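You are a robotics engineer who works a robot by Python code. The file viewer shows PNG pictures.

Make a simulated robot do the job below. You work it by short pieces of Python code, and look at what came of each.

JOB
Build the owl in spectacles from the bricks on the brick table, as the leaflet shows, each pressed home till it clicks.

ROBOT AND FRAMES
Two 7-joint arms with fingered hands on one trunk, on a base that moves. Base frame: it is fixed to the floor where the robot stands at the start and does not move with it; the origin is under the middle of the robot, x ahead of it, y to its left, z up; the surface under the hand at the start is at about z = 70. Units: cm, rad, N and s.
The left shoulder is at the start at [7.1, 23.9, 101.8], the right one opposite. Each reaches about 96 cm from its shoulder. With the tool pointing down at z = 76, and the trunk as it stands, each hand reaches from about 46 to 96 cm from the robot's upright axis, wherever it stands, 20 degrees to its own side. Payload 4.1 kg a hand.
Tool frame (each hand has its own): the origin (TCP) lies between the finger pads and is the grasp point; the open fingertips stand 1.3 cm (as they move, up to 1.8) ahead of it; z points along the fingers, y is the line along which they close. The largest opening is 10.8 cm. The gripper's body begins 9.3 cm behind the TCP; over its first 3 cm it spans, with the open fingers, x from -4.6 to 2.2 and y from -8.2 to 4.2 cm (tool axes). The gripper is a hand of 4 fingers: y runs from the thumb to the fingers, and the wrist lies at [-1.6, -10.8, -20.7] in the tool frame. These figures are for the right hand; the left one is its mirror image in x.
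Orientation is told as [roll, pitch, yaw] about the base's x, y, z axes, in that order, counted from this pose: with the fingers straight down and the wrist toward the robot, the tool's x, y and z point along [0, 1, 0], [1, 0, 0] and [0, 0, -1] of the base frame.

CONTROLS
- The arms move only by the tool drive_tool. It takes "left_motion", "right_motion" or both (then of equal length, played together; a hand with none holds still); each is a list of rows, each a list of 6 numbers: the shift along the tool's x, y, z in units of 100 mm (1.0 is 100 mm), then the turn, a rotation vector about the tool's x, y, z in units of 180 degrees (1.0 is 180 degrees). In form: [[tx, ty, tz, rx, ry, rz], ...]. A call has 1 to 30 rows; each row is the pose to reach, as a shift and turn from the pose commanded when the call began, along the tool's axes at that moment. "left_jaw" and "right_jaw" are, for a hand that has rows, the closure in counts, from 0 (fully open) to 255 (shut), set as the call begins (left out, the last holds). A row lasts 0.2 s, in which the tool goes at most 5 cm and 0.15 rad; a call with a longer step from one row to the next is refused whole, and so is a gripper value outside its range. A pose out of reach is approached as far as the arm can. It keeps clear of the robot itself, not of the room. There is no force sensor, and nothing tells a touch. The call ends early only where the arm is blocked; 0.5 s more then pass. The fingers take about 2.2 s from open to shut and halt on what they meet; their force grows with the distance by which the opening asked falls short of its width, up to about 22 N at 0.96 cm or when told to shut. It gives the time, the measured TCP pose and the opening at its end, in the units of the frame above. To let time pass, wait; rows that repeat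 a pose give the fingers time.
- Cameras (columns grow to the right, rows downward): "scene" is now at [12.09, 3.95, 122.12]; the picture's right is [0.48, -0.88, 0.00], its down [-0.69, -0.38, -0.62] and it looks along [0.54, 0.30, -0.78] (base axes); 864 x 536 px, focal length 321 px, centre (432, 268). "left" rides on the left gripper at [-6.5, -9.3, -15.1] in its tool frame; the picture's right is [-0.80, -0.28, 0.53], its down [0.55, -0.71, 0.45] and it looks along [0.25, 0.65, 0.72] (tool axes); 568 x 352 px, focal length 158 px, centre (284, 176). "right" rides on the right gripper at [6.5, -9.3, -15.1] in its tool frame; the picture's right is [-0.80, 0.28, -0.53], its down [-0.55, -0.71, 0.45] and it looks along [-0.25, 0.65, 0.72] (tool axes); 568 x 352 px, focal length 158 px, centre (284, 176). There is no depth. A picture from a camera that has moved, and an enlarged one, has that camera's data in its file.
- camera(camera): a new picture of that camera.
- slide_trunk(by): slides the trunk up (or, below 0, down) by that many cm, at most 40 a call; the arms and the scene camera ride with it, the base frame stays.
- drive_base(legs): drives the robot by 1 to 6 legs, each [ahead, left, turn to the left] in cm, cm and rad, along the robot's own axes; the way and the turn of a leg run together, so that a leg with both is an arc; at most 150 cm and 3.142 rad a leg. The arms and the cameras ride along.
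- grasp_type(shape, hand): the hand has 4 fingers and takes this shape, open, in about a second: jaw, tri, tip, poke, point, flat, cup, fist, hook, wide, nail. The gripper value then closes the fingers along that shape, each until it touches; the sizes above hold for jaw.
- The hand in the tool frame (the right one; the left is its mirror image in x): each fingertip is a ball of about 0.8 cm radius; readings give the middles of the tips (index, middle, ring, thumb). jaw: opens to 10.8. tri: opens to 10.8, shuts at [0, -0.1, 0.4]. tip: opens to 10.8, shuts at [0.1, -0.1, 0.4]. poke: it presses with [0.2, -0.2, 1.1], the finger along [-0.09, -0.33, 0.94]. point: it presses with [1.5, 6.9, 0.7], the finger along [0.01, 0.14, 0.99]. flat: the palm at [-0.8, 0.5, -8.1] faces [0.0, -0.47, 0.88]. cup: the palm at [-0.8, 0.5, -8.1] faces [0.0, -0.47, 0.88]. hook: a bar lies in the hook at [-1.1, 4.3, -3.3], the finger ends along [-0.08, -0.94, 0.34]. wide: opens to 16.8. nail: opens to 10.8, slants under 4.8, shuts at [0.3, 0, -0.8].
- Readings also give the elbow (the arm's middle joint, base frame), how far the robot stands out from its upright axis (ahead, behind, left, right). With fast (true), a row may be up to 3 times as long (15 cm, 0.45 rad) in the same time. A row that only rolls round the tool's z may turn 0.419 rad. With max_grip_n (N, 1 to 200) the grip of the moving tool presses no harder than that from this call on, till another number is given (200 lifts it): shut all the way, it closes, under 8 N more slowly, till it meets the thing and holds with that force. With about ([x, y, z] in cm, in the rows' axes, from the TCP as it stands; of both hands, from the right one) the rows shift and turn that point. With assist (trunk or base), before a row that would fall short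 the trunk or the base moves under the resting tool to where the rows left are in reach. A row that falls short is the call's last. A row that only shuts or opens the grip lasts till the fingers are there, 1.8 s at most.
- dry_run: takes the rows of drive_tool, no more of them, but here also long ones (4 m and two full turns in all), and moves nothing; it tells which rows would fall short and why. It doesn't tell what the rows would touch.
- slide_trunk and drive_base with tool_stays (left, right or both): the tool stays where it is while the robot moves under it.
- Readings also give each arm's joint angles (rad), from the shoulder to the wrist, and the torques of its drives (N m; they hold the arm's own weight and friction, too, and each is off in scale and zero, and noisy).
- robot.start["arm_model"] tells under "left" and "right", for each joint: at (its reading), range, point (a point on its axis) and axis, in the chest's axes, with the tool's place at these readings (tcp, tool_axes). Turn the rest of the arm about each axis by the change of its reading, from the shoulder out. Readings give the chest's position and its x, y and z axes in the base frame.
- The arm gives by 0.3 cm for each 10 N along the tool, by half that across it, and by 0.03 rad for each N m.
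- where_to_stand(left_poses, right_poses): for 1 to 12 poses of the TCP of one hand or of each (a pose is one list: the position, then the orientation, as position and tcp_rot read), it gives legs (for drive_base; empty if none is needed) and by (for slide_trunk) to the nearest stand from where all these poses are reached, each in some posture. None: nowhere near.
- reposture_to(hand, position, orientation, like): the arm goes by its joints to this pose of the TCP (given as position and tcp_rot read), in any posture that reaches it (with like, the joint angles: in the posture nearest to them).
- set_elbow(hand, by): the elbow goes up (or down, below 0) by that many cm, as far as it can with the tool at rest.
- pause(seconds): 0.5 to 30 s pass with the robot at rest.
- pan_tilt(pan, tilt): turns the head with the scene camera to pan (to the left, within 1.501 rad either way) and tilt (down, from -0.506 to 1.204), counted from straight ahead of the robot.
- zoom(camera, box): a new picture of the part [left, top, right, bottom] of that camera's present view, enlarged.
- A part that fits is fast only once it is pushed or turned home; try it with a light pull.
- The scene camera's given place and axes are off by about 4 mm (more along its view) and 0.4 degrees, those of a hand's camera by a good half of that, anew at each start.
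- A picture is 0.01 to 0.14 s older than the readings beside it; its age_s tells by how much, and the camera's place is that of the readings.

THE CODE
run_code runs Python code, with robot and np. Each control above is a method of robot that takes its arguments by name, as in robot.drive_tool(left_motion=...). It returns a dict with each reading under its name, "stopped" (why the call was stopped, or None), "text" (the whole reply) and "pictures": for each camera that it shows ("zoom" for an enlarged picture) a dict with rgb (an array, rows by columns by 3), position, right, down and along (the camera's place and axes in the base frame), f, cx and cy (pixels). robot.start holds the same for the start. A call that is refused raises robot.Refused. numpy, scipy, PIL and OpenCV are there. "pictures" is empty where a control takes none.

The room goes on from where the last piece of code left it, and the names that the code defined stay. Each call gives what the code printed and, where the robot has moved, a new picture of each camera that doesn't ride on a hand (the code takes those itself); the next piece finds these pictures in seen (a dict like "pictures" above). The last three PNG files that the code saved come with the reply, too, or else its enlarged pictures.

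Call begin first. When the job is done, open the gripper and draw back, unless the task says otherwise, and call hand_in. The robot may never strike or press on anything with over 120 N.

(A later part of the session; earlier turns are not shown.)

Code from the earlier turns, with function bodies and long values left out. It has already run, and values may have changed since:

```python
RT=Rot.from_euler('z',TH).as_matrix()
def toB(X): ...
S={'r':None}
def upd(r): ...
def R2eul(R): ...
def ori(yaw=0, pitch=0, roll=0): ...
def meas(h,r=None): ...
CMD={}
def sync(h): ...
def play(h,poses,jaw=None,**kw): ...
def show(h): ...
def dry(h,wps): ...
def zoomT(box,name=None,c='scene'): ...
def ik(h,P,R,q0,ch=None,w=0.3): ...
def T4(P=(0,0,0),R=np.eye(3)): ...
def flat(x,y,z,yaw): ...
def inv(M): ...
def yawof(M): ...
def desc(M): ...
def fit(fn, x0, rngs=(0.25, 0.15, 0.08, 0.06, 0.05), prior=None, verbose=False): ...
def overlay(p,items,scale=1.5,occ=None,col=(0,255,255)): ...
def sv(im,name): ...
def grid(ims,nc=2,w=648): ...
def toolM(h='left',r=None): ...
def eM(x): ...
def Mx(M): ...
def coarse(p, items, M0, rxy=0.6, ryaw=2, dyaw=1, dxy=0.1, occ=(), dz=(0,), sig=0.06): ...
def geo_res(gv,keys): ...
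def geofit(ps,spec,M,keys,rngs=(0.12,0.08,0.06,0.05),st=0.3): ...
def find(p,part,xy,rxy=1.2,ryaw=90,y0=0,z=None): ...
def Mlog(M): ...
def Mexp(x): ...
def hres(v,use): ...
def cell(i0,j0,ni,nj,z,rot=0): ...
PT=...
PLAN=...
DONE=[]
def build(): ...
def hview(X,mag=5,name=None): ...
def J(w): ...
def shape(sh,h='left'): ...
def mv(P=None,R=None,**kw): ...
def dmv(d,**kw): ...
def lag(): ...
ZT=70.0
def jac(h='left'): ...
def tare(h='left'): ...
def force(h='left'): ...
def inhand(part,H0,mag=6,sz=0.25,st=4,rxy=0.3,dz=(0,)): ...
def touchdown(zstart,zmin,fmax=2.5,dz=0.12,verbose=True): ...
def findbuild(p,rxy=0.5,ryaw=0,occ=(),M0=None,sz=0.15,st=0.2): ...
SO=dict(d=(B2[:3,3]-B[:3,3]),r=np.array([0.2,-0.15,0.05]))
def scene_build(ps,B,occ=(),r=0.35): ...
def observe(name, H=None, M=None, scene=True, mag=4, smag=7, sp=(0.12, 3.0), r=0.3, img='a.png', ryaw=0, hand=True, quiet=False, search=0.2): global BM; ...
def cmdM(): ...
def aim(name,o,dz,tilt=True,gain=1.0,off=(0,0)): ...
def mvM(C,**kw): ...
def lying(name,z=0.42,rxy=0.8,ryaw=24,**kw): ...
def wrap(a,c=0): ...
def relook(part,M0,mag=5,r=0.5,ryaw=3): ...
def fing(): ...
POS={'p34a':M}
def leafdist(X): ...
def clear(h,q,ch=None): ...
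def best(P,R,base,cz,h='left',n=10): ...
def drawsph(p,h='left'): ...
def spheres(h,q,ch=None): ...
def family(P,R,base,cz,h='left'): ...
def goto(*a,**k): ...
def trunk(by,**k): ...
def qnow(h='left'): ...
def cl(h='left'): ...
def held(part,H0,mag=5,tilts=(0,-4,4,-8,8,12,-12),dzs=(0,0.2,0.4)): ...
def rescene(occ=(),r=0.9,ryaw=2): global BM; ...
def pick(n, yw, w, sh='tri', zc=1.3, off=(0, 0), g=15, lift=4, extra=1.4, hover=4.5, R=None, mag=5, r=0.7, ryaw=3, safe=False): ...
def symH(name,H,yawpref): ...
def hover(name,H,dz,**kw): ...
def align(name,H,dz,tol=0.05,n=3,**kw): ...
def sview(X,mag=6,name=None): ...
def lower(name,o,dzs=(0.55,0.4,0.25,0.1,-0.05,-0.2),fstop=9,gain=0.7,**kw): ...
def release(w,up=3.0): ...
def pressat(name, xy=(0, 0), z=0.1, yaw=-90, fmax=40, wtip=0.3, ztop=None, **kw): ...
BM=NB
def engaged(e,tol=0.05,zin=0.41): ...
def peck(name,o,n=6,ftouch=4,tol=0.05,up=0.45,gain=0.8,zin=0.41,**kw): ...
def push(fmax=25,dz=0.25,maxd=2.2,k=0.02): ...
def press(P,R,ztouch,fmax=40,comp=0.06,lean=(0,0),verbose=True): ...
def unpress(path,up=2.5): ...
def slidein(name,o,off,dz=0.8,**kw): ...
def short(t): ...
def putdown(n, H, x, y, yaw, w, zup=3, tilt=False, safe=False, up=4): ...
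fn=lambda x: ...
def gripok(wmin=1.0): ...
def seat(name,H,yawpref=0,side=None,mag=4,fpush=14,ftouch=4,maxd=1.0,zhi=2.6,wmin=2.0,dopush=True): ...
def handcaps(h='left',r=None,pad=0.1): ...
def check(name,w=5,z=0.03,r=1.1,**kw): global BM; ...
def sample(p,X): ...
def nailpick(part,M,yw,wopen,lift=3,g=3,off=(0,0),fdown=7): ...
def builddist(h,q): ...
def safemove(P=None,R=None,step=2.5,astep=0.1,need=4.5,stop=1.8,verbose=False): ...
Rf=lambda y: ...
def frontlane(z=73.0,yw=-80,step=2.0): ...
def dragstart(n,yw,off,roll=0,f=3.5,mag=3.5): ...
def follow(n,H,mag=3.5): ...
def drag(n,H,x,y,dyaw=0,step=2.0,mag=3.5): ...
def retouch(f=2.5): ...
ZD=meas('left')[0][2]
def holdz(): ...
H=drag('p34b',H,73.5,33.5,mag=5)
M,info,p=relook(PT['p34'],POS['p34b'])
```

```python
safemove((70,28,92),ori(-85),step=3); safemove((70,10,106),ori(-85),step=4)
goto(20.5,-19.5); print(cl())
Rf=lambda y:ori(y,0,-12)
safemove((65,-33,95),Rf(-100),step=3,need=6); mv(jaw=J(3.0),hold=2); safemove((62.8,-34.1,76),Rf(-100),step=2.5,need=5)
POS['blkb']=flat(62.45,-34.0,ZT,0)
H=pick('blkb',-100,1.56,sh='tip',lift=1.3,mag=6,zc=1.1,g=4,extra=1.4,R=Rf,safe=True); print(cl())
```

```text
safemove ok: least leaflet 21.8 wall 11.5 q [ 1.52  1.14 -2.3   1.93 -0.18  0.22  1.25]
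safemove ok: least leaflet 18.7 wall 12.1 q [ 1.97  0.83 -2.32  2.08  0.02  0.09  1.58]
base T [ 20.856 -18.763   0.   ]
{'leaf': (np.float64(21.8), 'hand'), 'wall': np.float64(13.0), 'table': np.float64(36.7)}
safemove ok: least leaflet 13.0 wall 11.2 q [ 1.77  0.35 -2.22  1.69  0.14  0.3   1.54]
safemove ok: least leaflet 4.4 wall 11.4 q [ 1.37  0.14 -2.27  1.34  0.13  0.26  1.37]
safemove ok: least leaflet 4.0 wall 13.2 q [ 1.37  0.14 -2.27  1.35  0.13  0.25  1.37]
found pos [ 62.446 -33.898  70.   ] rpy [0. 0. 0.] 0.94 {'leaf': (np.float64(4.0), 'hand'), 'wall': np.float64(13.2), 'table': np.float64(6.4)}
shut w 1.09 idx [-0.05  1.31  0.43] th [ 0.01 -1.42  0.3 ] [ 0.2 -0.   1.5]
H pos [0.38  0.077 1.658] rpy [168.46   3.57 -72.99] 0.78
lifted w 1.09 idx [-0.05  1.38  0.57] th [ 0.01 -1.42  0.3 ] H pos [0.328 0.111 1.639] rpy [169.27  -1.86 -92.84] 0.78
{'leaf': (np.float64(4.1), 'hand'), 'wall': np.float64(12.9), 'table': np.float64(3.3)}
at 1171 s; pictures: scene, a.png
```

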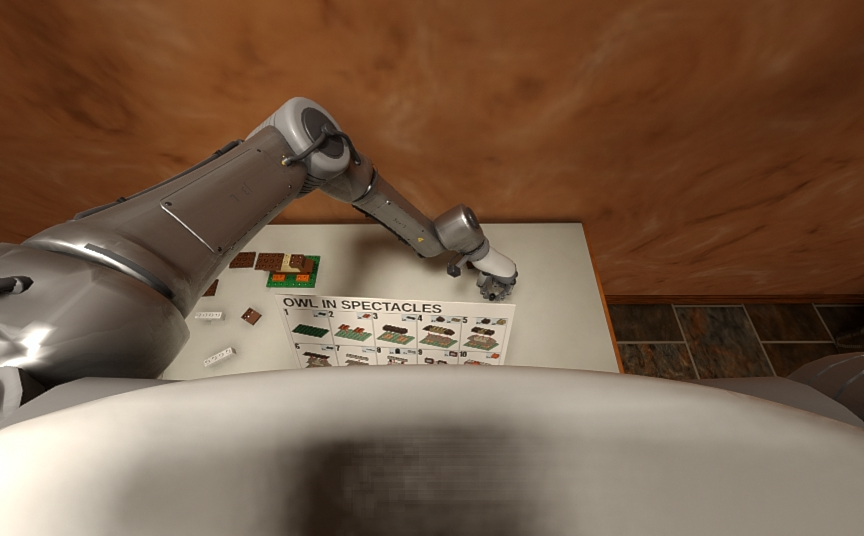

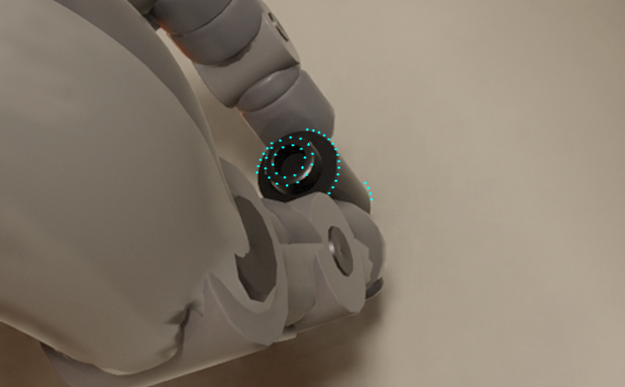

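```python
def refine(ps,items,M0,sz=0.15,st=0.25,rngs=(0.15,0.1,0.07,0.05,0.05),occ=(),z0=None,t0=(0,0)):
    if isinstance(ps,dict): ps=[ps]
    x0=Mx(M0); z0=x0[2] if z0 is None else z0; sy=0.3 if (len(items)==1 and items[0][0].kind=='round') else 20
    def fn(x):
        M=eM(x);oc=[(q,M@Mr) for q,Mr in items]
        return [(p,q,Mq,oc+list(occ),None) for p in ps for q,Mq in oc]
    x,info=fit(fn,x0,rngs,prior=lambda x:np.array([(x[2]-z0)/sz,(x[3]-t0[0])/st,(x[4]-t0[1])/st,(x[5]-x0[5])/sy]))
    return eM(x),info
safemove((68,-28,72.9),ori(-92,0,-6),step=2,need=4); gripok(0.8); safemove((69,-8,73),ori(-85),step=2,need=4); gripok(0.8)
frontlane(z=73.2)
H,Mw,p,info=held(PT['rnd'],H,6,tilts=(0,-4,4),dzs=(0,)); print(desc(H),info['good'])
yy=yawof(T4(R=ori(-85,0,-12))@H)
putdown('blkb',H,53,20,yy,3.0,zup=1.2,tilt=True,safe=True); print(cl(),qnow().round(2))
```

```text
safemove ok: least leaflet 4.6 wall 10.3 q [ 1.26  0.29 -2.21  1.34  0.08  0.14  1.27]
safemove ok: least leaflet 3.7 wall 10.5 q [ 1.08  0.77 -2.08  1.59 -0.09  0.06  1.08]
safemove ok: least leaflet 3.1 wall 11.6 q [ 0.98  0.98 -2.01  1.58 -0.1   0.17  0.99]
safemove ok: least leaflet 2.5 wall 13.5 q [ 0.81  1.16 -1.93  1.74 -0.18  0.14  0.89]
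build 4.5
safemove ok: least leaflet 3.4 wall 19.6 q [ 0.62  1.33 -1.76  1.55 -0.21  0.44  0.76]
pos [0.386 0.072 1.665] rpy [168.27  -1.08 -92.85] 0.8280624110887002
safemove ok: least leaflet 6.4 wall 21.8 q [ 0.72  1.3  -1.94  1.56 -0.31  0.55  0.92]
put blkb pos [53.072 20.08  69.997] rpy [-0.01  0.   98.01] 0.93
{'leaf': (np.float64(6.3), 'hand'), 'wall': np.float64(23.0), 'table': np.float64(6.1)} [ 0.76  1.36 -1.96  1.64 -0.35  0.54  0.96]
at 1206 s; pictures: scene, b.png
```

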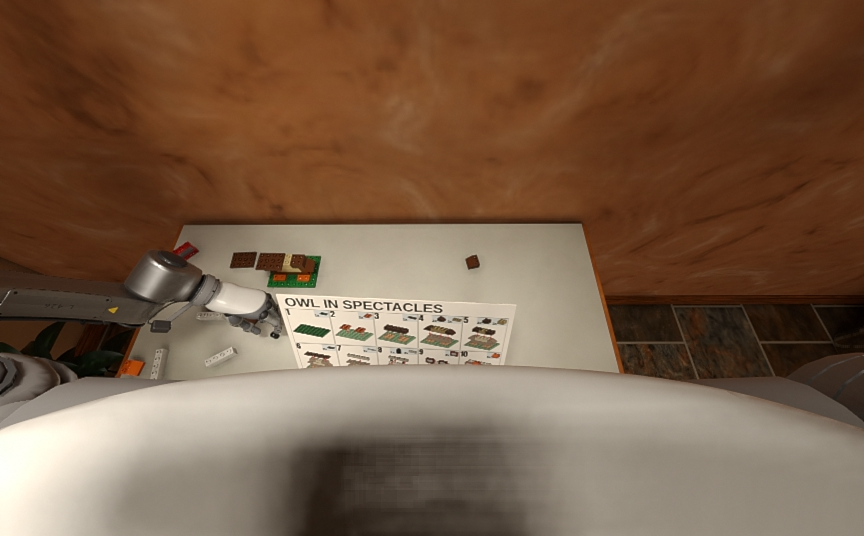

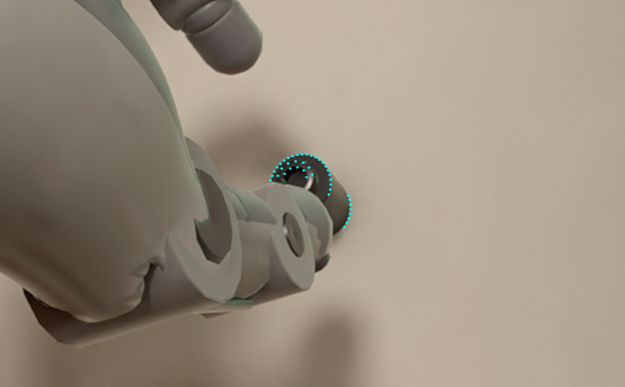

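```python
safemove((56,22,86),ori(-80),step=3); safemove((71,10,88),ori(-80),step=3,need=6); safemove((73.4,-29.8,76),ori(-78),step=3,need=6)
mv(jaw=J(4.4),hold=3,max_grip_n=2)
M,info,p=relook(PT['sl'],POS['sld'],mag=6,r=0.7); print(desc(M),info['good'],cl()); yw=wrap(yawof(M)+90); e=lag()
mv((M[0,3]-0.6*e[0],M[1,3]-0.6*e[1],72.4),ori(yw),step=1.2); touchdown(71.6,70.9,fmax=1.5,dz=0.1,verbose=False); dmv((0,0,0.12))
mv(jaw=J(2.8),hold=6,max_grip_n=2); print(fing(),force().round(1),cl())
P=CMD['left'][0]; safemove(P+[2.0,1,0],ori(-118),step=1,astep=0.1,need=4); print(fing())
mv(jaw=J(4.5),hold=3); dmv((0,0,4),step=1)
p=hview(P+[2,1,0],5); M,info=find(p,PT['sl'],(P+[2,1,0])[:2],0.8,30,y0=155); print(desc(M),info['good']); POS['sld']=flat(M[0,3],M[1,3],ZT,yawof(M)); sv(overlay(p,[(PT['sl'],M)],1.1),'a.png')
```

```text
safemove ok: least leaflet 6.7 wall 23.5 q [ 0.79  1.64 -1.85  1.9  -0.36  0.43  0.93]
safemove ok: least leaflet 6.7 wall 11.3 q [ 1.22  1.29 -2.02  1.74 -0.41  0.4   1.35]
safemove ok: least leaflet 6.5 wall 9.4 q [ 1.31  0.3  -2.17  1.34 -0.12 -0.05  1.65]
pos [ 73.302 -29.689  69.971] rpy [   0.01    0.02 -167.77] 0.8763450407550443 {'leaf': (np.float64(8.0), 'hand'), 'wall': np.float64(9.3), 'table': np.float64(6.9)}
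w 3.15 idx [-0.04  2.24  0.45] th [ 0.07 -2.24  0.27] [ 0.4 -0.3 -0.2] {'leaf': (np.float64(7.6), 'hand'), 'wall': np.float64(9.8), 'table': np.float64(2.2)}
safemove ok: least leaflet 8.6 wall 1.8 q [ 1.15  0.09 -2.13  0.64 -0.25  0.79  1.14]
w 2.64 idx [-0.02  2.24  0.5 ] th [ 0.07 -2.24  0.27]
pos [ 75.383 -28.854  69.867] rpy [ -0.    -0.01 152.74] 0.8303169193796932
at 1250 s; pictures: scene, a.png
```

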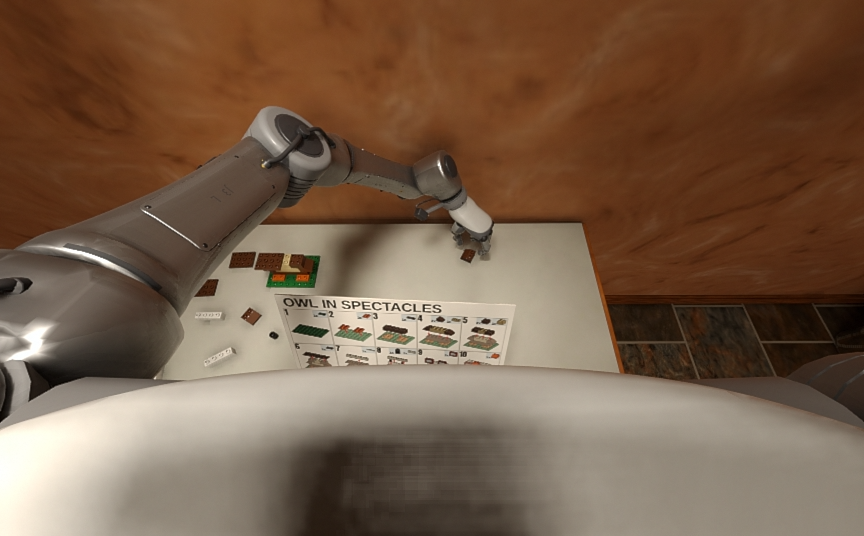

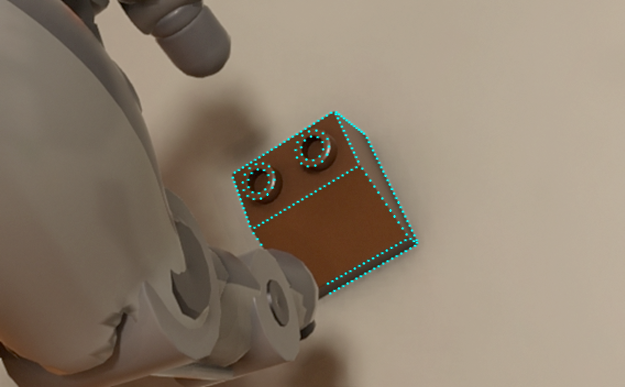

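```python
safemove((75,-29,76.3),ori(-100),need=4,stop=1.2); safemove((75.2,-29.3,76.3),ori(-27,0,-5),need=4)
Rf=lambda y:ori(y,0,-5)
H=pick('sld',wrap(yawof(POS['sld'])+180),3.2,sh='tip',off=(0,0.55),lift=1.3,mag=6,zc=1.15,g=6,extra=1.2,R=Rf,safe=True); print(cl())
safemove((73,-20,73),ori(-60),step=2,need=4); gripok(2); safemove((70,-6,73),ori(-80),step=2,need=4); gripok(2)
safemove((69.5,3,73),ori(-80),need=3,step=2); safemove((61.5,8.5,73),need=3,step=2); gripok(2); safemove((60.5,16,73),need=3,step=2)
putdown('sld',H,60,18.5,130,4.6,zup=1.2,tilt=True,safe=True); print(cl(),qnow().round(2))
```

```text
safemove ok: least leaflet 13.1 wall 2.6 q [ 1.27  0.27 -2.1   1.09 -0.29  0.4   1.47]
safemove ok: least leaflet 6.2 wall 6.1 q [ 1.29  0.27 -2.14  1.54  0.18 -0.74  2.12]
safemove ok: least leaflet 6.3 wall 7.3 q [ 1.28  0.27 -2.14  1.54  0.18 -0.74  2.12]
found pos [ 75.36  -28.648  69.98 ] rpy [  0.01  -0.01 152.93] 0.88 {'leaf': (np.float64(6.3), 'fore'), 'wall': np.float64(7.3), 'table': np.float64(6.9)}
contact on the way down [-1.437  2.226  4.112]
Traceback (most recent call last):
  File "code108", line 4, in <module>
    H=pick('sld',wrap(yawof(POS['sld'])+180),3.2,sh='tip',off=(0,0.55),lift=1.3,mag=6,zc=1.15,g=6,extra=1.2,R=Rf,safe=True); print(cl())
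  File "code60", line 18, in pick
    if F[2]>4: print('contact on the way down',F); raise Exception('contact')
                                                   ^^^^^^^^^^^^^^^^^^^^^^^^^^
Exception: contact
at 1263 s; pictures: scene, 2037_zoom.png
```

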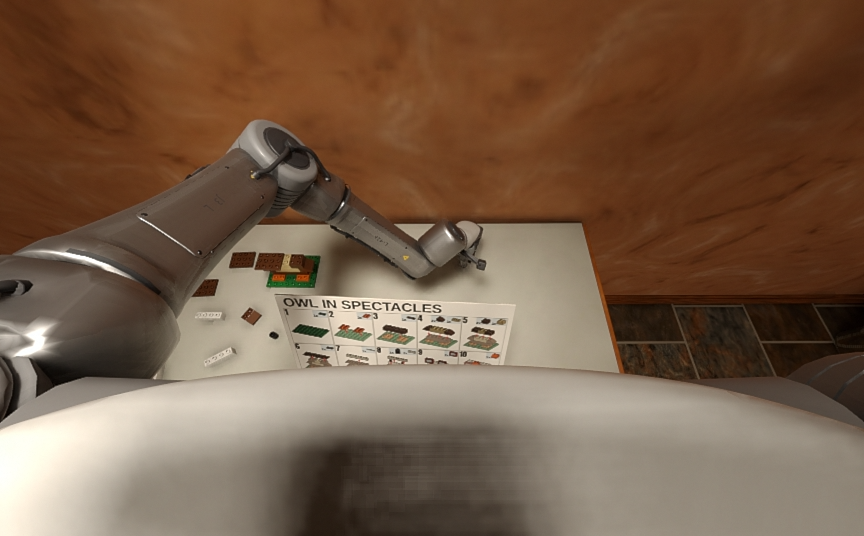

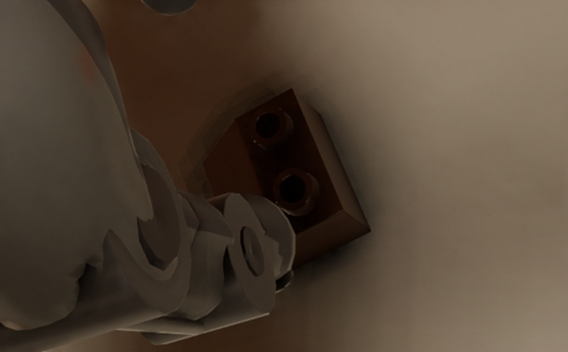

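```python
print(lag(),meas('left')[0],cl(),fing())
M,info,p=relook(PT['sl'],POS['sld'],mag=5); print(desc(M),info['good'],desc(inv(toolM())@M))
sv(grid([overlay(p,[(PT['sl'],M)],1.14),zoomT([330,190,560,330])['rgb']]),'a.png')
```

```text
[-0.148 -0.114 -0.08 ] [ 74.926 -29.178  71.42 ] {'leaf': (np.float64(6.1), 'fore'), 'wall': np.float64(7.6), 'table': np.float64(2.2)} w 4.46 idx [0.02 2.87 0.4 ] th [ 0.25 -2.97  0.29]
pos [ 75.278 -28.671  69.995] rpy [  0.01  -0.   152.8 ] 0.8165283203278135 pos [0.734 0.079 1.367] rpy [175.02   0.13 -89.91]
at 1263 s; pictures: a.png
```

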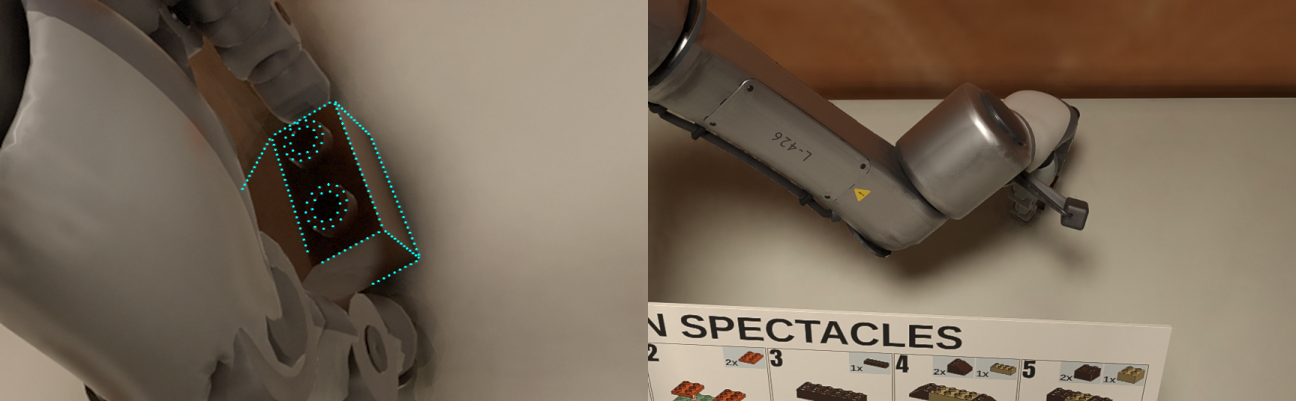

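```python
dmv((0.05,0.08,0.12)); mv(jaw=255,hold=4,max_grip_n=6); print(fing())
H=inv(toolM())@M; dmv((0,0,1.3),step=0.7); H,Mw,p,info=held(PT['sl'],H,6,tilts=(0,-3,3),dzs=(0,)); print(desc(H),info['good'])
safemove((73,-20,73),ori(-60),step=2,need=4); gripok(2); safemove((70,-6,73),ori(-80),step=2,need=4); gripok(2)
safemove((69.5,3,73),ori(-80),need=3,step=2); safemove((61.5,8.5,73),need=3,step=2); gripok(2); safemove((60,15,73),need=3,step=2)
putdown('sld',H,59.3,17.5,122,4.6,zup=1.2,tilt=True,safe=True); print(cl(),qnow().round(2))
```

```text
w 2.79 idx [-0.01  2.23  0.4 ] th [ 0.09 -2.04  0.24]
pos [0.664 0.139 1.5  ] rpy [175.38   1.37 -90.27] 0.8797736439223702
safemove ok: least leaflet 5.0 wall 7.7 q [ 1.2   0.48 -2.18  1.49 -0.3  -0.3   1.9 ]
safemove ok: least leaflet 4.0 wall 10.1 q [ 0.99  0.82 -1.94  1.49 -0.57  0.14  1.53]
safemove ok: least leaflet 2.8 wall 12.9 q [ 0.84  0.99 -1.78  1.48 -0.59  0.29  1.38]
safemove ok: least leaflet 2.7 wall 15.2 q [ 0.68  1.16 -1.71  1.65 -0.62  0.25  1.26]
safemove ok: least leaflet 3.1 wall 21.2 q [ 0.54  1.25 -1.58  1.6  -0.56  0.37  1.1 ]
safemove ok: least leaflet 4.4 wall 22.6 q [ 0.33  1.29 -1.41  1.66 -0.36  0.23  1.16]
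put sld pos [59.135 17.566 69.966] rpy [ -0.02   0.   120.18] 0.9
{'leaf': (np.float64(6.3), 'hand'), 'wall': np.float64(23.7), 'table': np.float64(6.2)} [ 0.36  1.35 -1.43  1.73 -0.37  0.21  1.19]
at 1299 s; pictures: scene, b.png
```

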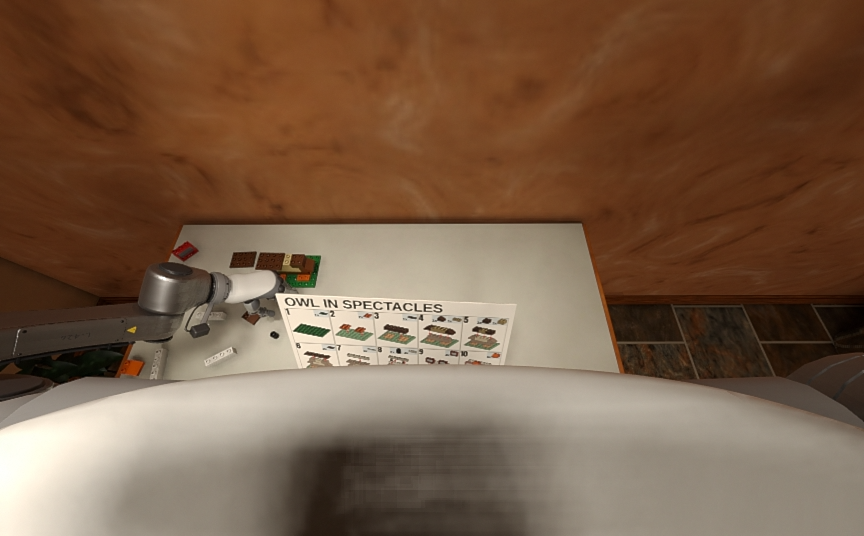

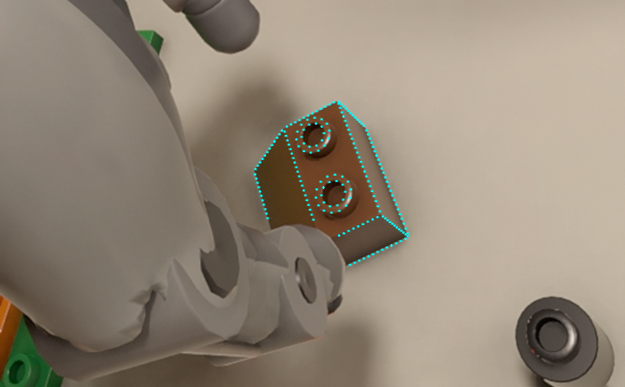

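```python
safemove((60,22,90),ori(-60),step=3.5); safemove((70,12,110),ori(-60),step=4); safemove((72,0,124),ori(-60),step=4); print(cl())
goto(2,-12); goto(2,22); trunk(94-S['r']['chest position'][2]); show('left'); print(cl(),cl('right'))
robot.pan_tilt(pan=0.0,tilt=0.65)
mv((66,30,86),ori(-30),step=3); show('left')
if qnow()[2]<-1.35: upd(robot.set_elbow(hand='left',by=-12)); show('left')
rescene()
```

```text
safemove ok: least leaflet 7.0 wall 23.1 q [ 0.56  1.7  -1.5   1.97 -0.44  0.29  1.32]
safemove ok: least leaflet 11.2 wall 12.9 q [ 1.26  1.68 -1.51  1.99 -0.99  0.67  2.35]
safemove ok: least leaflet 26.7 wall 10.8 q [ 1.62  1.47 -1.39  1.96 -1.09  0.92  2.85]
{'leaf': (np.float64(37.6), 'hand'), 'wall': np.float64(10.8), 'table': np.float64(55.3)}
base T [  1.803 -11.967  -0.01 ]
base T [ 1.869 22.077  0.005]
left T [53.23 41.29 88.28] rpy [ -0.1  -0.1 -59.6] w 4.63 elbow [ 28.  78. 108.] q [ 1.62  1.47 -1.4   1.96 -1.09  0.92  2.85]
{'leaf': (np.float64(28.0), 'hand'), 'wall': np.float64(29.6), 'table': np.float64(19.3)} {'leaf': (np.float64(21.7), 'hand'), 'wall': np.float64(41.0), 'table': np.float64(41.7)}
left T [66.41 29.93 86.2 ] rpy [ -0.9   0.3 -31. ] w 4.66 elbow [ 36.  55. 125.] q [ 2.38  0.82 -2.55  1.73 -0.49  0.27  3.03]
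left T [66.45 29.87 86.16] rpy [ -0.9   0.3 -31. ] w 4.66 elbow [ 36.  55. 125.] q [ 2.38  0.82 -2.55  1.73 -0.49  0.27  3.03]
build [ 70.97  18.76  70.73  -0.1    0.02 -90.85] 0.61 scene off [ 0.03 -0.06  0.43] 0.8
at 1326 s; pictures: scene, 2115_zoom.png, 2117_zoom.png
```

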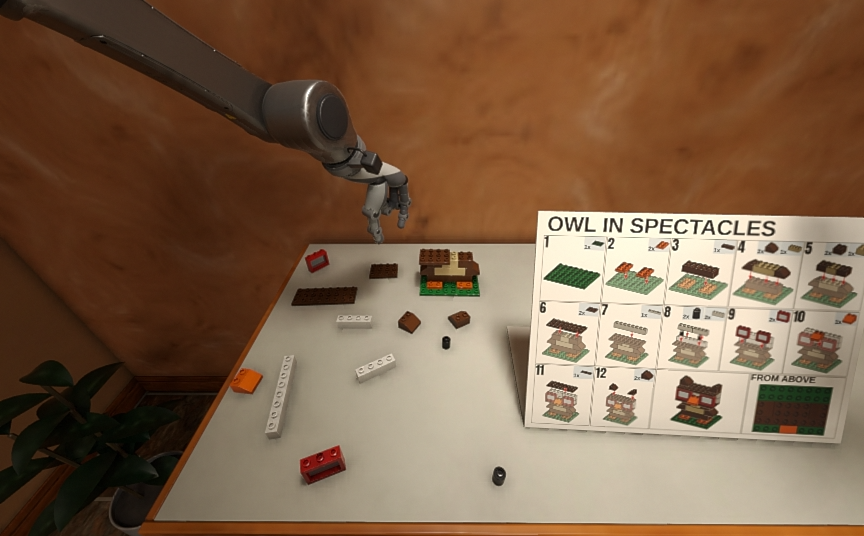

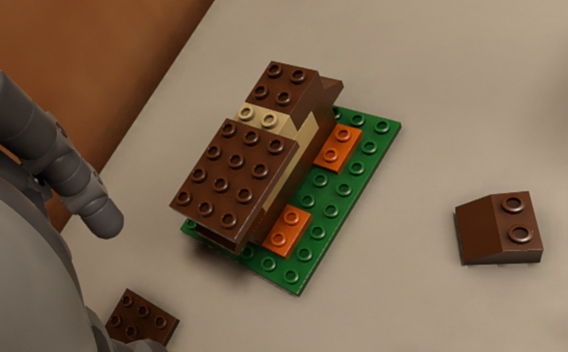

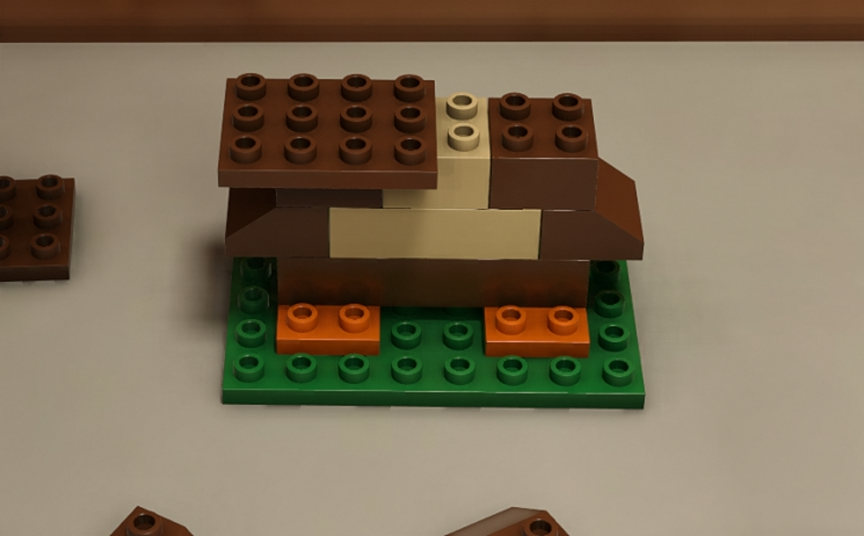

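```python
mv((56,46,98),ori(-60),step=3,resync=True); show('left')
q,e=ik('left',np.array([56,46,98.]),ori(-60),np.array([1.4,1.2,-0.8,2.2,1.7,-1.4,0.2])); print(q.round(2),e)
def repost(P,R,like):
    r=upd(robot.reposture_to(hand='left',position=[float(v) for v in toB(P)],orientation=[float(v) for v in R2eul(RT@R)],like=[float(v) for v in like])); sync('left'); show('left')
repost((56,46,98),ori(-60),q)
mv((70,35,84),ori(-10),step=3); show('left'); print(cl())
```

```text
left T [55.14 45.62 97.98] rpy [  1.1   0.  -59.1] w 4.66 elbow [ 23.  75. 118.] q [ 2.37  1.49 -2.2   1.8  -0.66  0.92  2.48]
[ 1.33  1.39 -0.62  2.04  1.99 -1.36  0.04] 2.282296958931555e-05
left T [56.09 46.04 98.08] rpy [ -0.   -0.1 -60.1] w 4.66 elbow [ 31.  78. 103.] q [ 1.32  1.38 -0.6   2.05  1.99 -1.38  0.05]
left T [69.88 34.86 83.94] rpy [ 0.2  0.2 -9.9] w 4.66 elbow [43. 67. 96.] q [ 1.34  0.93 -1.03  1.98  1.05 -1.44  1.13]
{'leaf': (np.float64(19.1), 'hand'), 'wall': np.float64(13.4), 'table': np.float64(15.0)}
at 1334 s; pictures: scene
```

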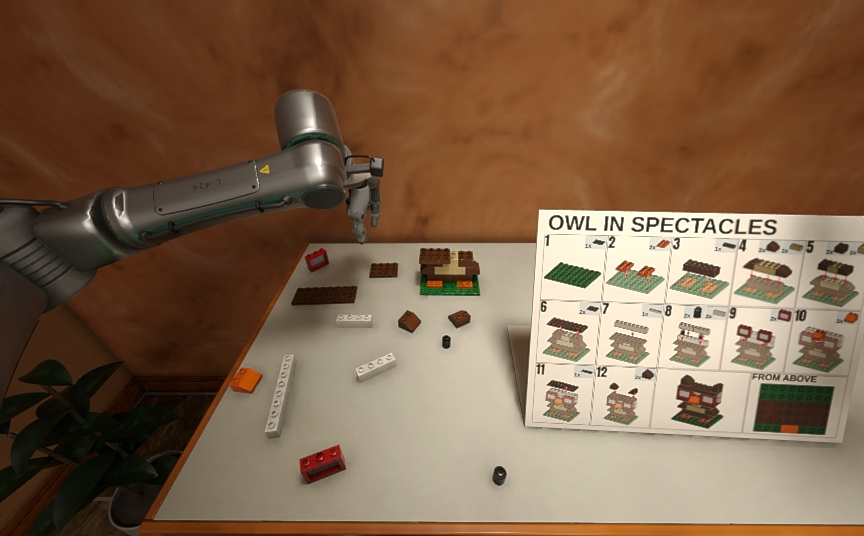

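```python
shape('nail'); M=POS['p34b']; yw=wrap(yawof(M)+90)
mv((M[0,3],M[1,3],75),ori(yw),jaw=J(5.25),step=2.5,hold=2)
M,info,p=relook(PT['p34'],M); print(desc(M),info['good'],builddist('left',qnow()))
H=nailpick(PT['p34'],M,wrap(yawof(M)+90),5.25,g=2.5)
H=symH('chinR',H,0); C=BM@T4((0.1,0,1.6))@PLAN['chinR'][1]@inv(H); print(np.degrees(R2eul(C[:3,:3])))
mv(C[:3,3],C[:3,:3],via=[((74,33,76),ori(2)),((72,31,80.3),ori(0,0,-4)),(C[:3,3]*[1,1,0]+[0,2,80.3],C[:3,:3])],step=1.5,astep=0.08,hold=1); print(fing(),cl()); gripok(3.4)
H,Mw,p,info=held(PT['p34'],H); print('H',desc(H),round(info['good'],2))
o=observe('chinR',H)
```

```text
pos [74.53  34.004 70.043] rpy [  0.02   0.06 -87.22] 0.8118284675993956 7.9
{'leaf': (np.float64(17.1), 'hand'), 'wall': np.float64(9.1), 'table': np.float64(2.5)}
down [74.59 33.84 69.96] [ 0.3 -0.5  7.4] w 4.30 idx [-0.08  2.75 -0.78] th [ 0.15 -2.92 -0.94]
shut [ 0.6 -0.6  8.3] w 4.11 idx [-0.08  2.75 -0.78] th [ 0.15 -2.92 -0.94]
H pos [-0.07   0.067  0.164] rpy [ 179.63   -0.25 -179.61] 0.83
lifted w 3.92 idx [-0.07  2.69 -0.83] th [ 0.15 -2.92 -0.94]
H pos [0.036 0.087 0.502] rpy [ 179.81   -8.28 -179.74] 0.76
[-8.28  -0.157 -0.599]
w 3.96 idx [-0.07  2.69 -0.83] th [ 0.15 -2.92 -0.94] {'leaf': (np.float64(2.2), 'hand'), 'wall': np.float64(13.6), 'table': np.float64(9.7)}
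H pos [0.02  0.02  0.451] rpy [ 179.4   -10.93 -179.78] 0.88
chinR err [ 0.1  -0.11  1.57 -0.35  2.65  0.16] fit 0.72 ['0.84/302', '0.72/278'] B [ 70.89  18.89  70.66 -91.07]
at 1351 s; pictures: scene, a.png
```

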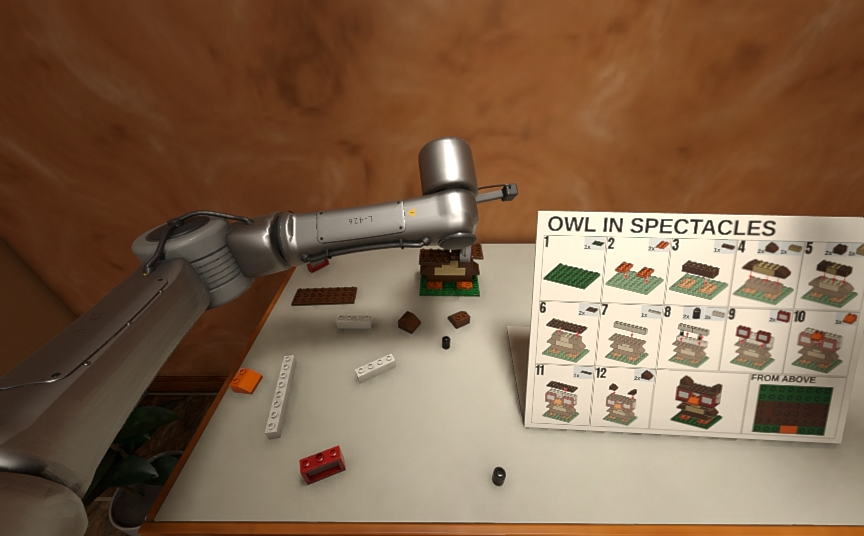

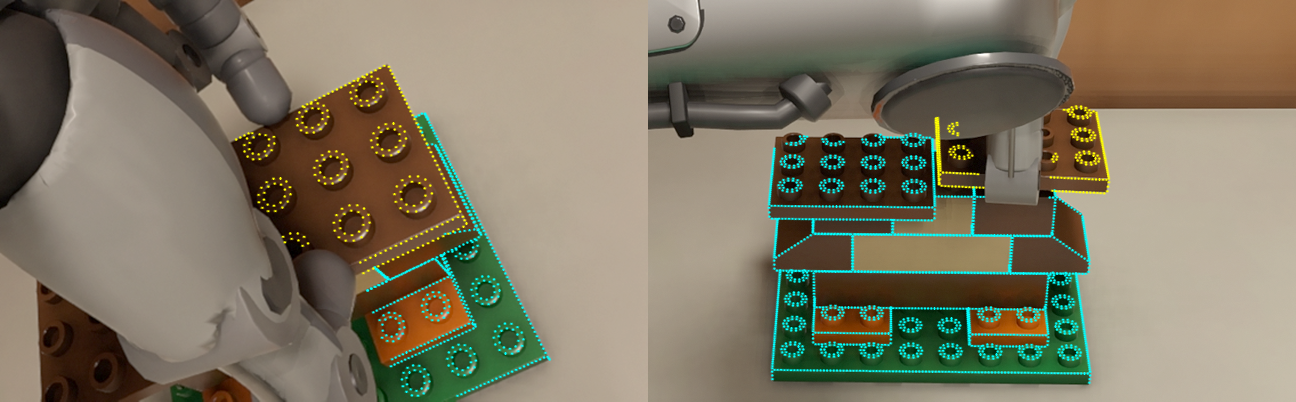

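```python
tare(); mvM(aim('chinR',o,0.85,tilt=True,gain=0.9,off=(0.05,0)),step=0.5,hold=1)
H,Mw,p,info=held(PT['p34'],o['H'],dzs=(-0.2,0,0.2)); o=observe('chinR',H,mag=3.3)
tare(); mvM(aim('chinR',o,0.38,tilt=False,gain=0.7,off=(0.03,0)),step=0.3,hold=1); print(force().round(1),fing())
H,Mw,p,info=held(PT['p34'],o['H'],dzs=(-0.2,0,0.2)); o=observe('chinR',H,mag=3.3)
```

```text
chinR err [ 0.17 -0.01  0.85  0.28  0.82  0.21] fit 0.71 ['0.85/302', '0.75/246'] B [ 70.94  18.92  70.66 -91.04]
[ 1.2 -0.7  0.9] w 3.97 idx [-0.07  2.69 -0.83] th [ 0.15 -2.92 -0.94]
chinR err [ 0.11 -0.06  0.43  0.18  0.47 -0.29] fit 0.7 ['0.85/302', '0.78/244'] B [ 71.01  18.83  70.6  -91.22]
at 1352 s; pictures: scene, a.png
```

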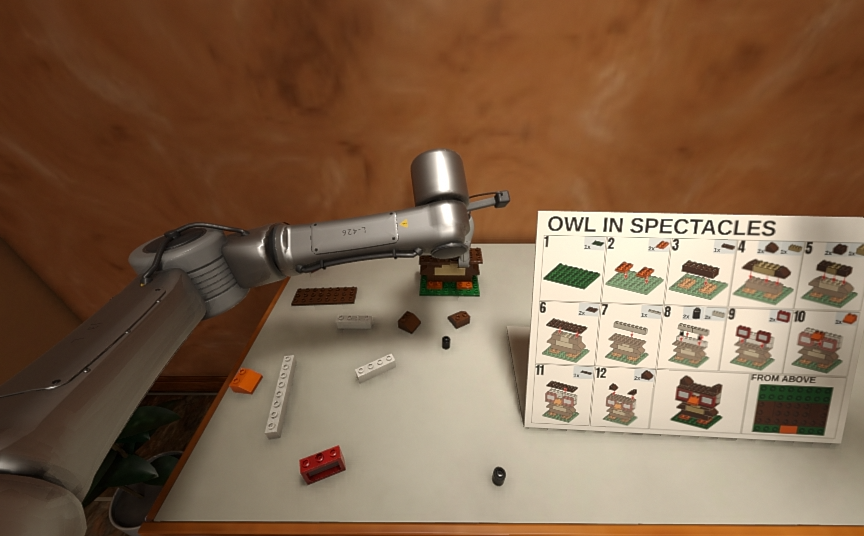

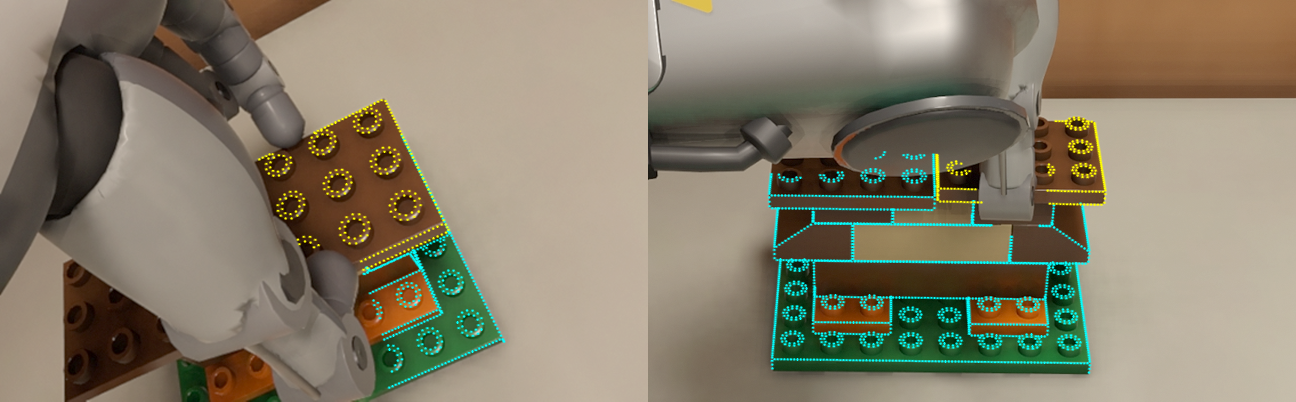

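```python
def nudge(name,o,n=6,mag=3.3,tol=0.045,zin=0.41,up=0.2,zland=0.36,gain=0.9,**kw):
    part=PT[PLAN[name][0]]
    for k in range(n):
        if engaged(o['e'],tol,zin): o['ok']=True; return o
        C=aim(name,o,zland,tilt=False,gain=gain); P0,R0_=CMD['left']; zu=P0[2]+max(0.44-o['e'][2],0)+up
        U=np.r_[P0[:2],zu]; V=np.r_[C[:2,3],zu]; Rr=C[:3,:3]; W=C[:3,3].copy(); W[2]=max(W[2],P0[2]-0.08)
        play('left',[(U,R0_),(V,Rr),(V,Rr),(W,Rr)]); print('  nudge',force().round(1),fing())
        o=observe(name,o['H'],mag=mag,**kw)
    o['ok']=engaged(o['e'],tol,zin); return o
o=nudge('chinR',o)
```

```text
nudge [ 1.1 -0.5 -0.1] w 3.99 idx [-0.07  2.69 -0.83] th [ 0.15 -2.92 -0.94]
chinR err [0.02 0.1  0.41 0.27 0.47 0.12] fit 0.7 ['0.81/303', '0.75/243'] B [ 70.96  18.82  70.65 -91.02]
  nudge [ 0.8 -0.5  3.9] w 4.02 idx [-0.07  2.69 -0.83] th [ 0.15 -2.92 -0.94]
chinR err [-0.02  0.05  0.33  0.42  0.46  0.  ] fit 0.7 ['0.79/302', '0.71/241'] B [ 70.94  18.8   70.62 -91.18]
  nudge [0.1 0.3 1.4] w 3.98 idx [-0.07  2.69 -0.83] th [ 0.15 -2.92 -0.94]
chinR err [-0.02  0.03  0.35  0.36  0.47 -0.  ] fit 0.71 ['0.79/302', '0.74/244'] B [ 70.94  18.86  70.61 -91.09]
at 1356 s; pictures: scene, a.png
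```

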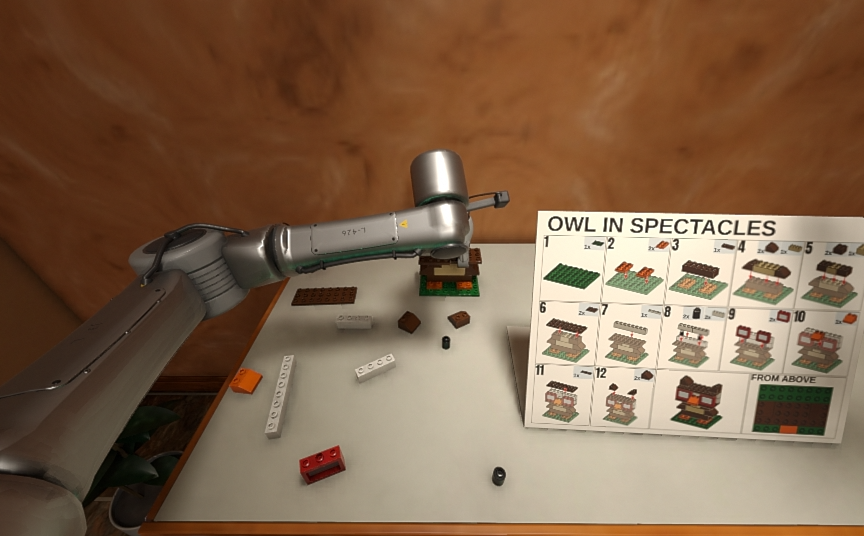

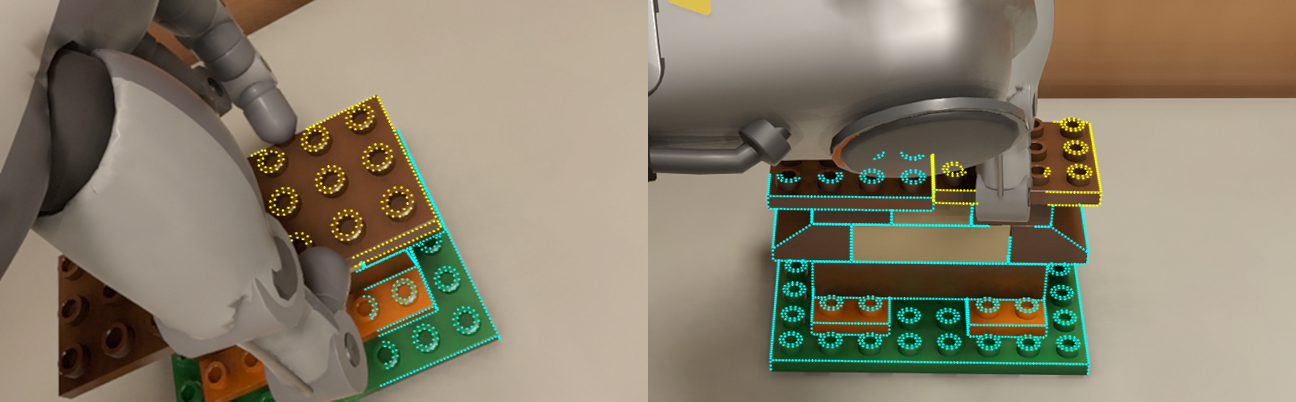

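```python
dmv((0,0,-0.05)); mv(jaw=J(5.1),hold=3); dmv((0,0,3),step=0.7)
o=observe('chinR',M=o['Mr'],img=None,mag=3.3)
if engaged(o['e'],0.06,0.43):
    pressat('chinR',(-0.8,0.8),z=o['e'][2],yaw=0,fmax=38)
    mv((70,21,84),ori(-50)); o=check('chinR',mag=3.5)
```

```text
chinR err [-0.01  0.02  0.34  0.17  0.42 -0.08] fit 0.74 ['0.77/340', '0.87/376'] B [ 70.83  18.93  70.57 -91.2 ]
press -0.3/0.10/8(4,-2) -0.9/-0.21/19(4,-1) -1.5/-0.30/33(7,-1) -1.7/-0.25/35(9,-2) -1.9/-0.24/40(7,-1)
chinR err [-0.   -0.02  0.1  -1.93  0.26  0.03] fit 0.78 ['0.74/512', '0.91/522'] B [ 70.86  18.95  70.62 -91.05]
at 1377 s; pictures: scene, a.png
```

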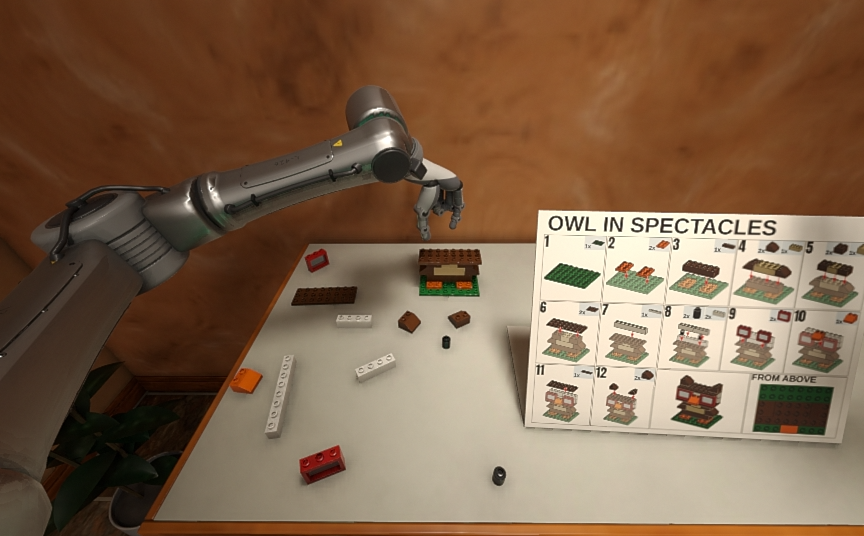

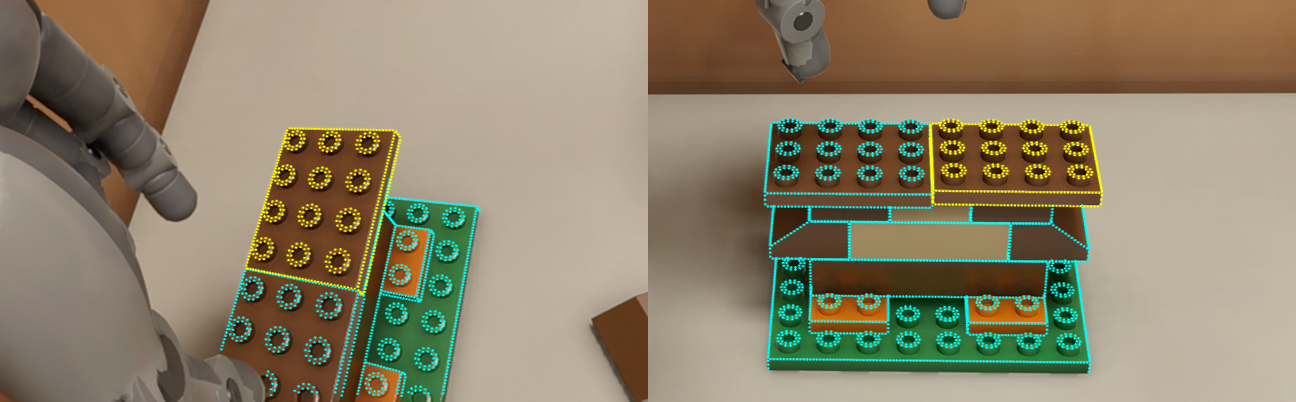

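```python
pressat('chinR',(-0.8,0.15),z=0.05,yaw=-90,fmax=38)
mv((70,21,84),ori(-50)); o=check('chinR',mag=3.5)
sview(BM[:3,3]+SO['d']+[-1,0,6.5],9,'b.png');
```

```text
press -0.3/-0.02/7(-0,-1) -0.9/-0.11/15(-2,-1) -1.5/-0.22/28(-1,-1) -1.9/-0.37/34(1,-2) -2.1/-0.36/38(1,-2)
chinR err [-0.   -0.01  0.02  0.67  0.31  0.08] fit 0.78 ['0.73/512', '0.92/523'] B [ 70.86  18.96  70.73 -91.03]
at 1392 s; pictures: scene, a.png, b.png
```

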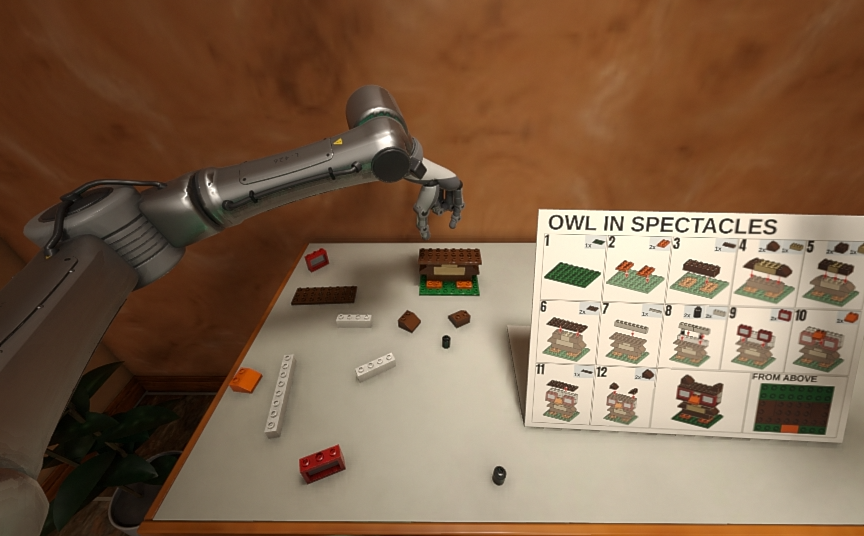

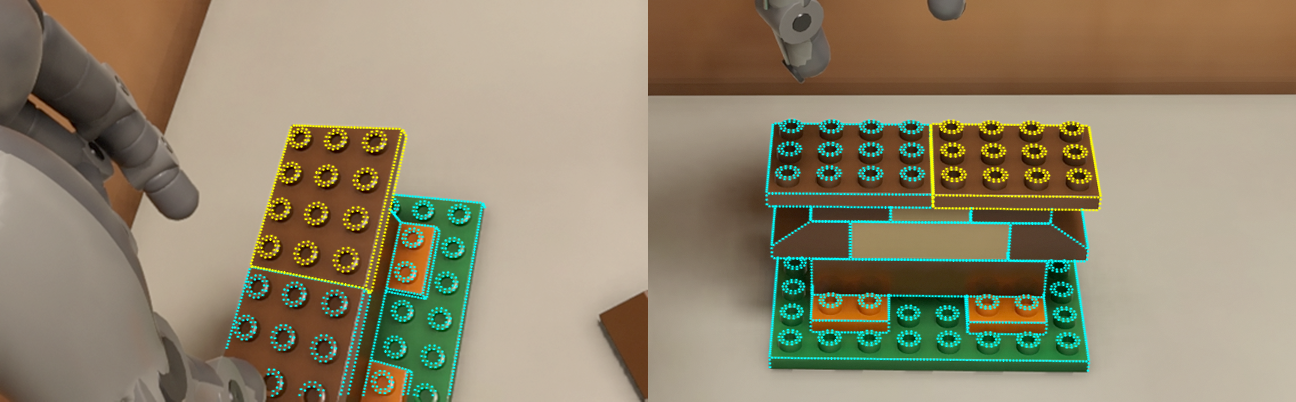

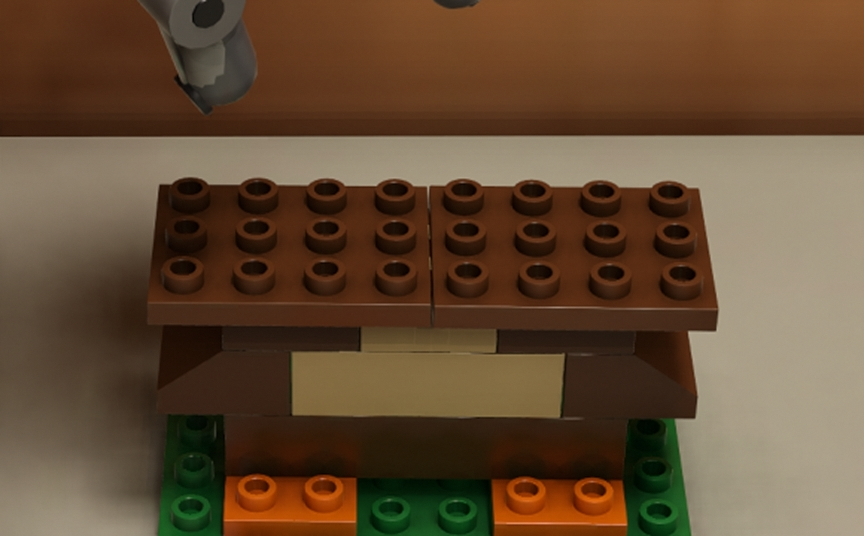

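```python
DONE.append('chinR'); DONE.remove('chinL')
pressat('chinL',(0.8,0.15),z=0.0,yaw=-90,fmax=36)
mv((70,25,84),ori(-40)); o=check('chinL',mag=3.5,img=None); DONE.append('chinL')
mv((58,38,84),ori(-60),step=3); print(short(dry('left',[((43.4,45.5,76),ori(-81)),((43.4,45.5,71.5),ori(-81))])))
mv((43.4,45.5,79),ori(-81),step=3)
H=pick('w18',yawof(POS['w18'])-90,1.6,sh='tri',lift=3,mag=3.2,zc=1.22,g=6,extra=1.2); print(cl())
```

```text
press -0.3/0.22/11(1,1) -0.9/0.13/22(1,2) -1.5/0.13/34(2,2) -1.7/0.14/40(2,2)
chinL err [-0.    0.02 -0.01 -0.17 -0.02 -0.17] fit 0.78 ['0.89/510', '0.92/483'] B [ 70.76  19.08  70.67 -91.21]
every row is in reach
found pos [43.232 45.261 70.009] rpy [-0.   -0.01  9.21] 0.83 {'leaf': (np.float64(31.8), 'hand'), 'wall': np.float64(36.8), 'table': np.float64(6.9)}
shut w 1.25 idx [-0.87  1.14  0.38] th [ 0.02 -1.59  0.35] [-0.1  0.4  1.1]
H pos [-0.025 -0.068  1.57 ] rpy [-179.53    0.23   -0.8 ] 0.85
lifted w 1.25 idx [-0.87  1.14  0.38] th [ 0.02 -1.59  0.35] H pos [-0.001 -0.127  1.518] rpy [-178.87    0.72   -1.51] 0.85
{'leaf': (np.float64(31.6), 'hand'), 'wall': np.float64(36.6), 'table': np.float64(5.5)}
at 1417 s; pictures: scene, a.png
```

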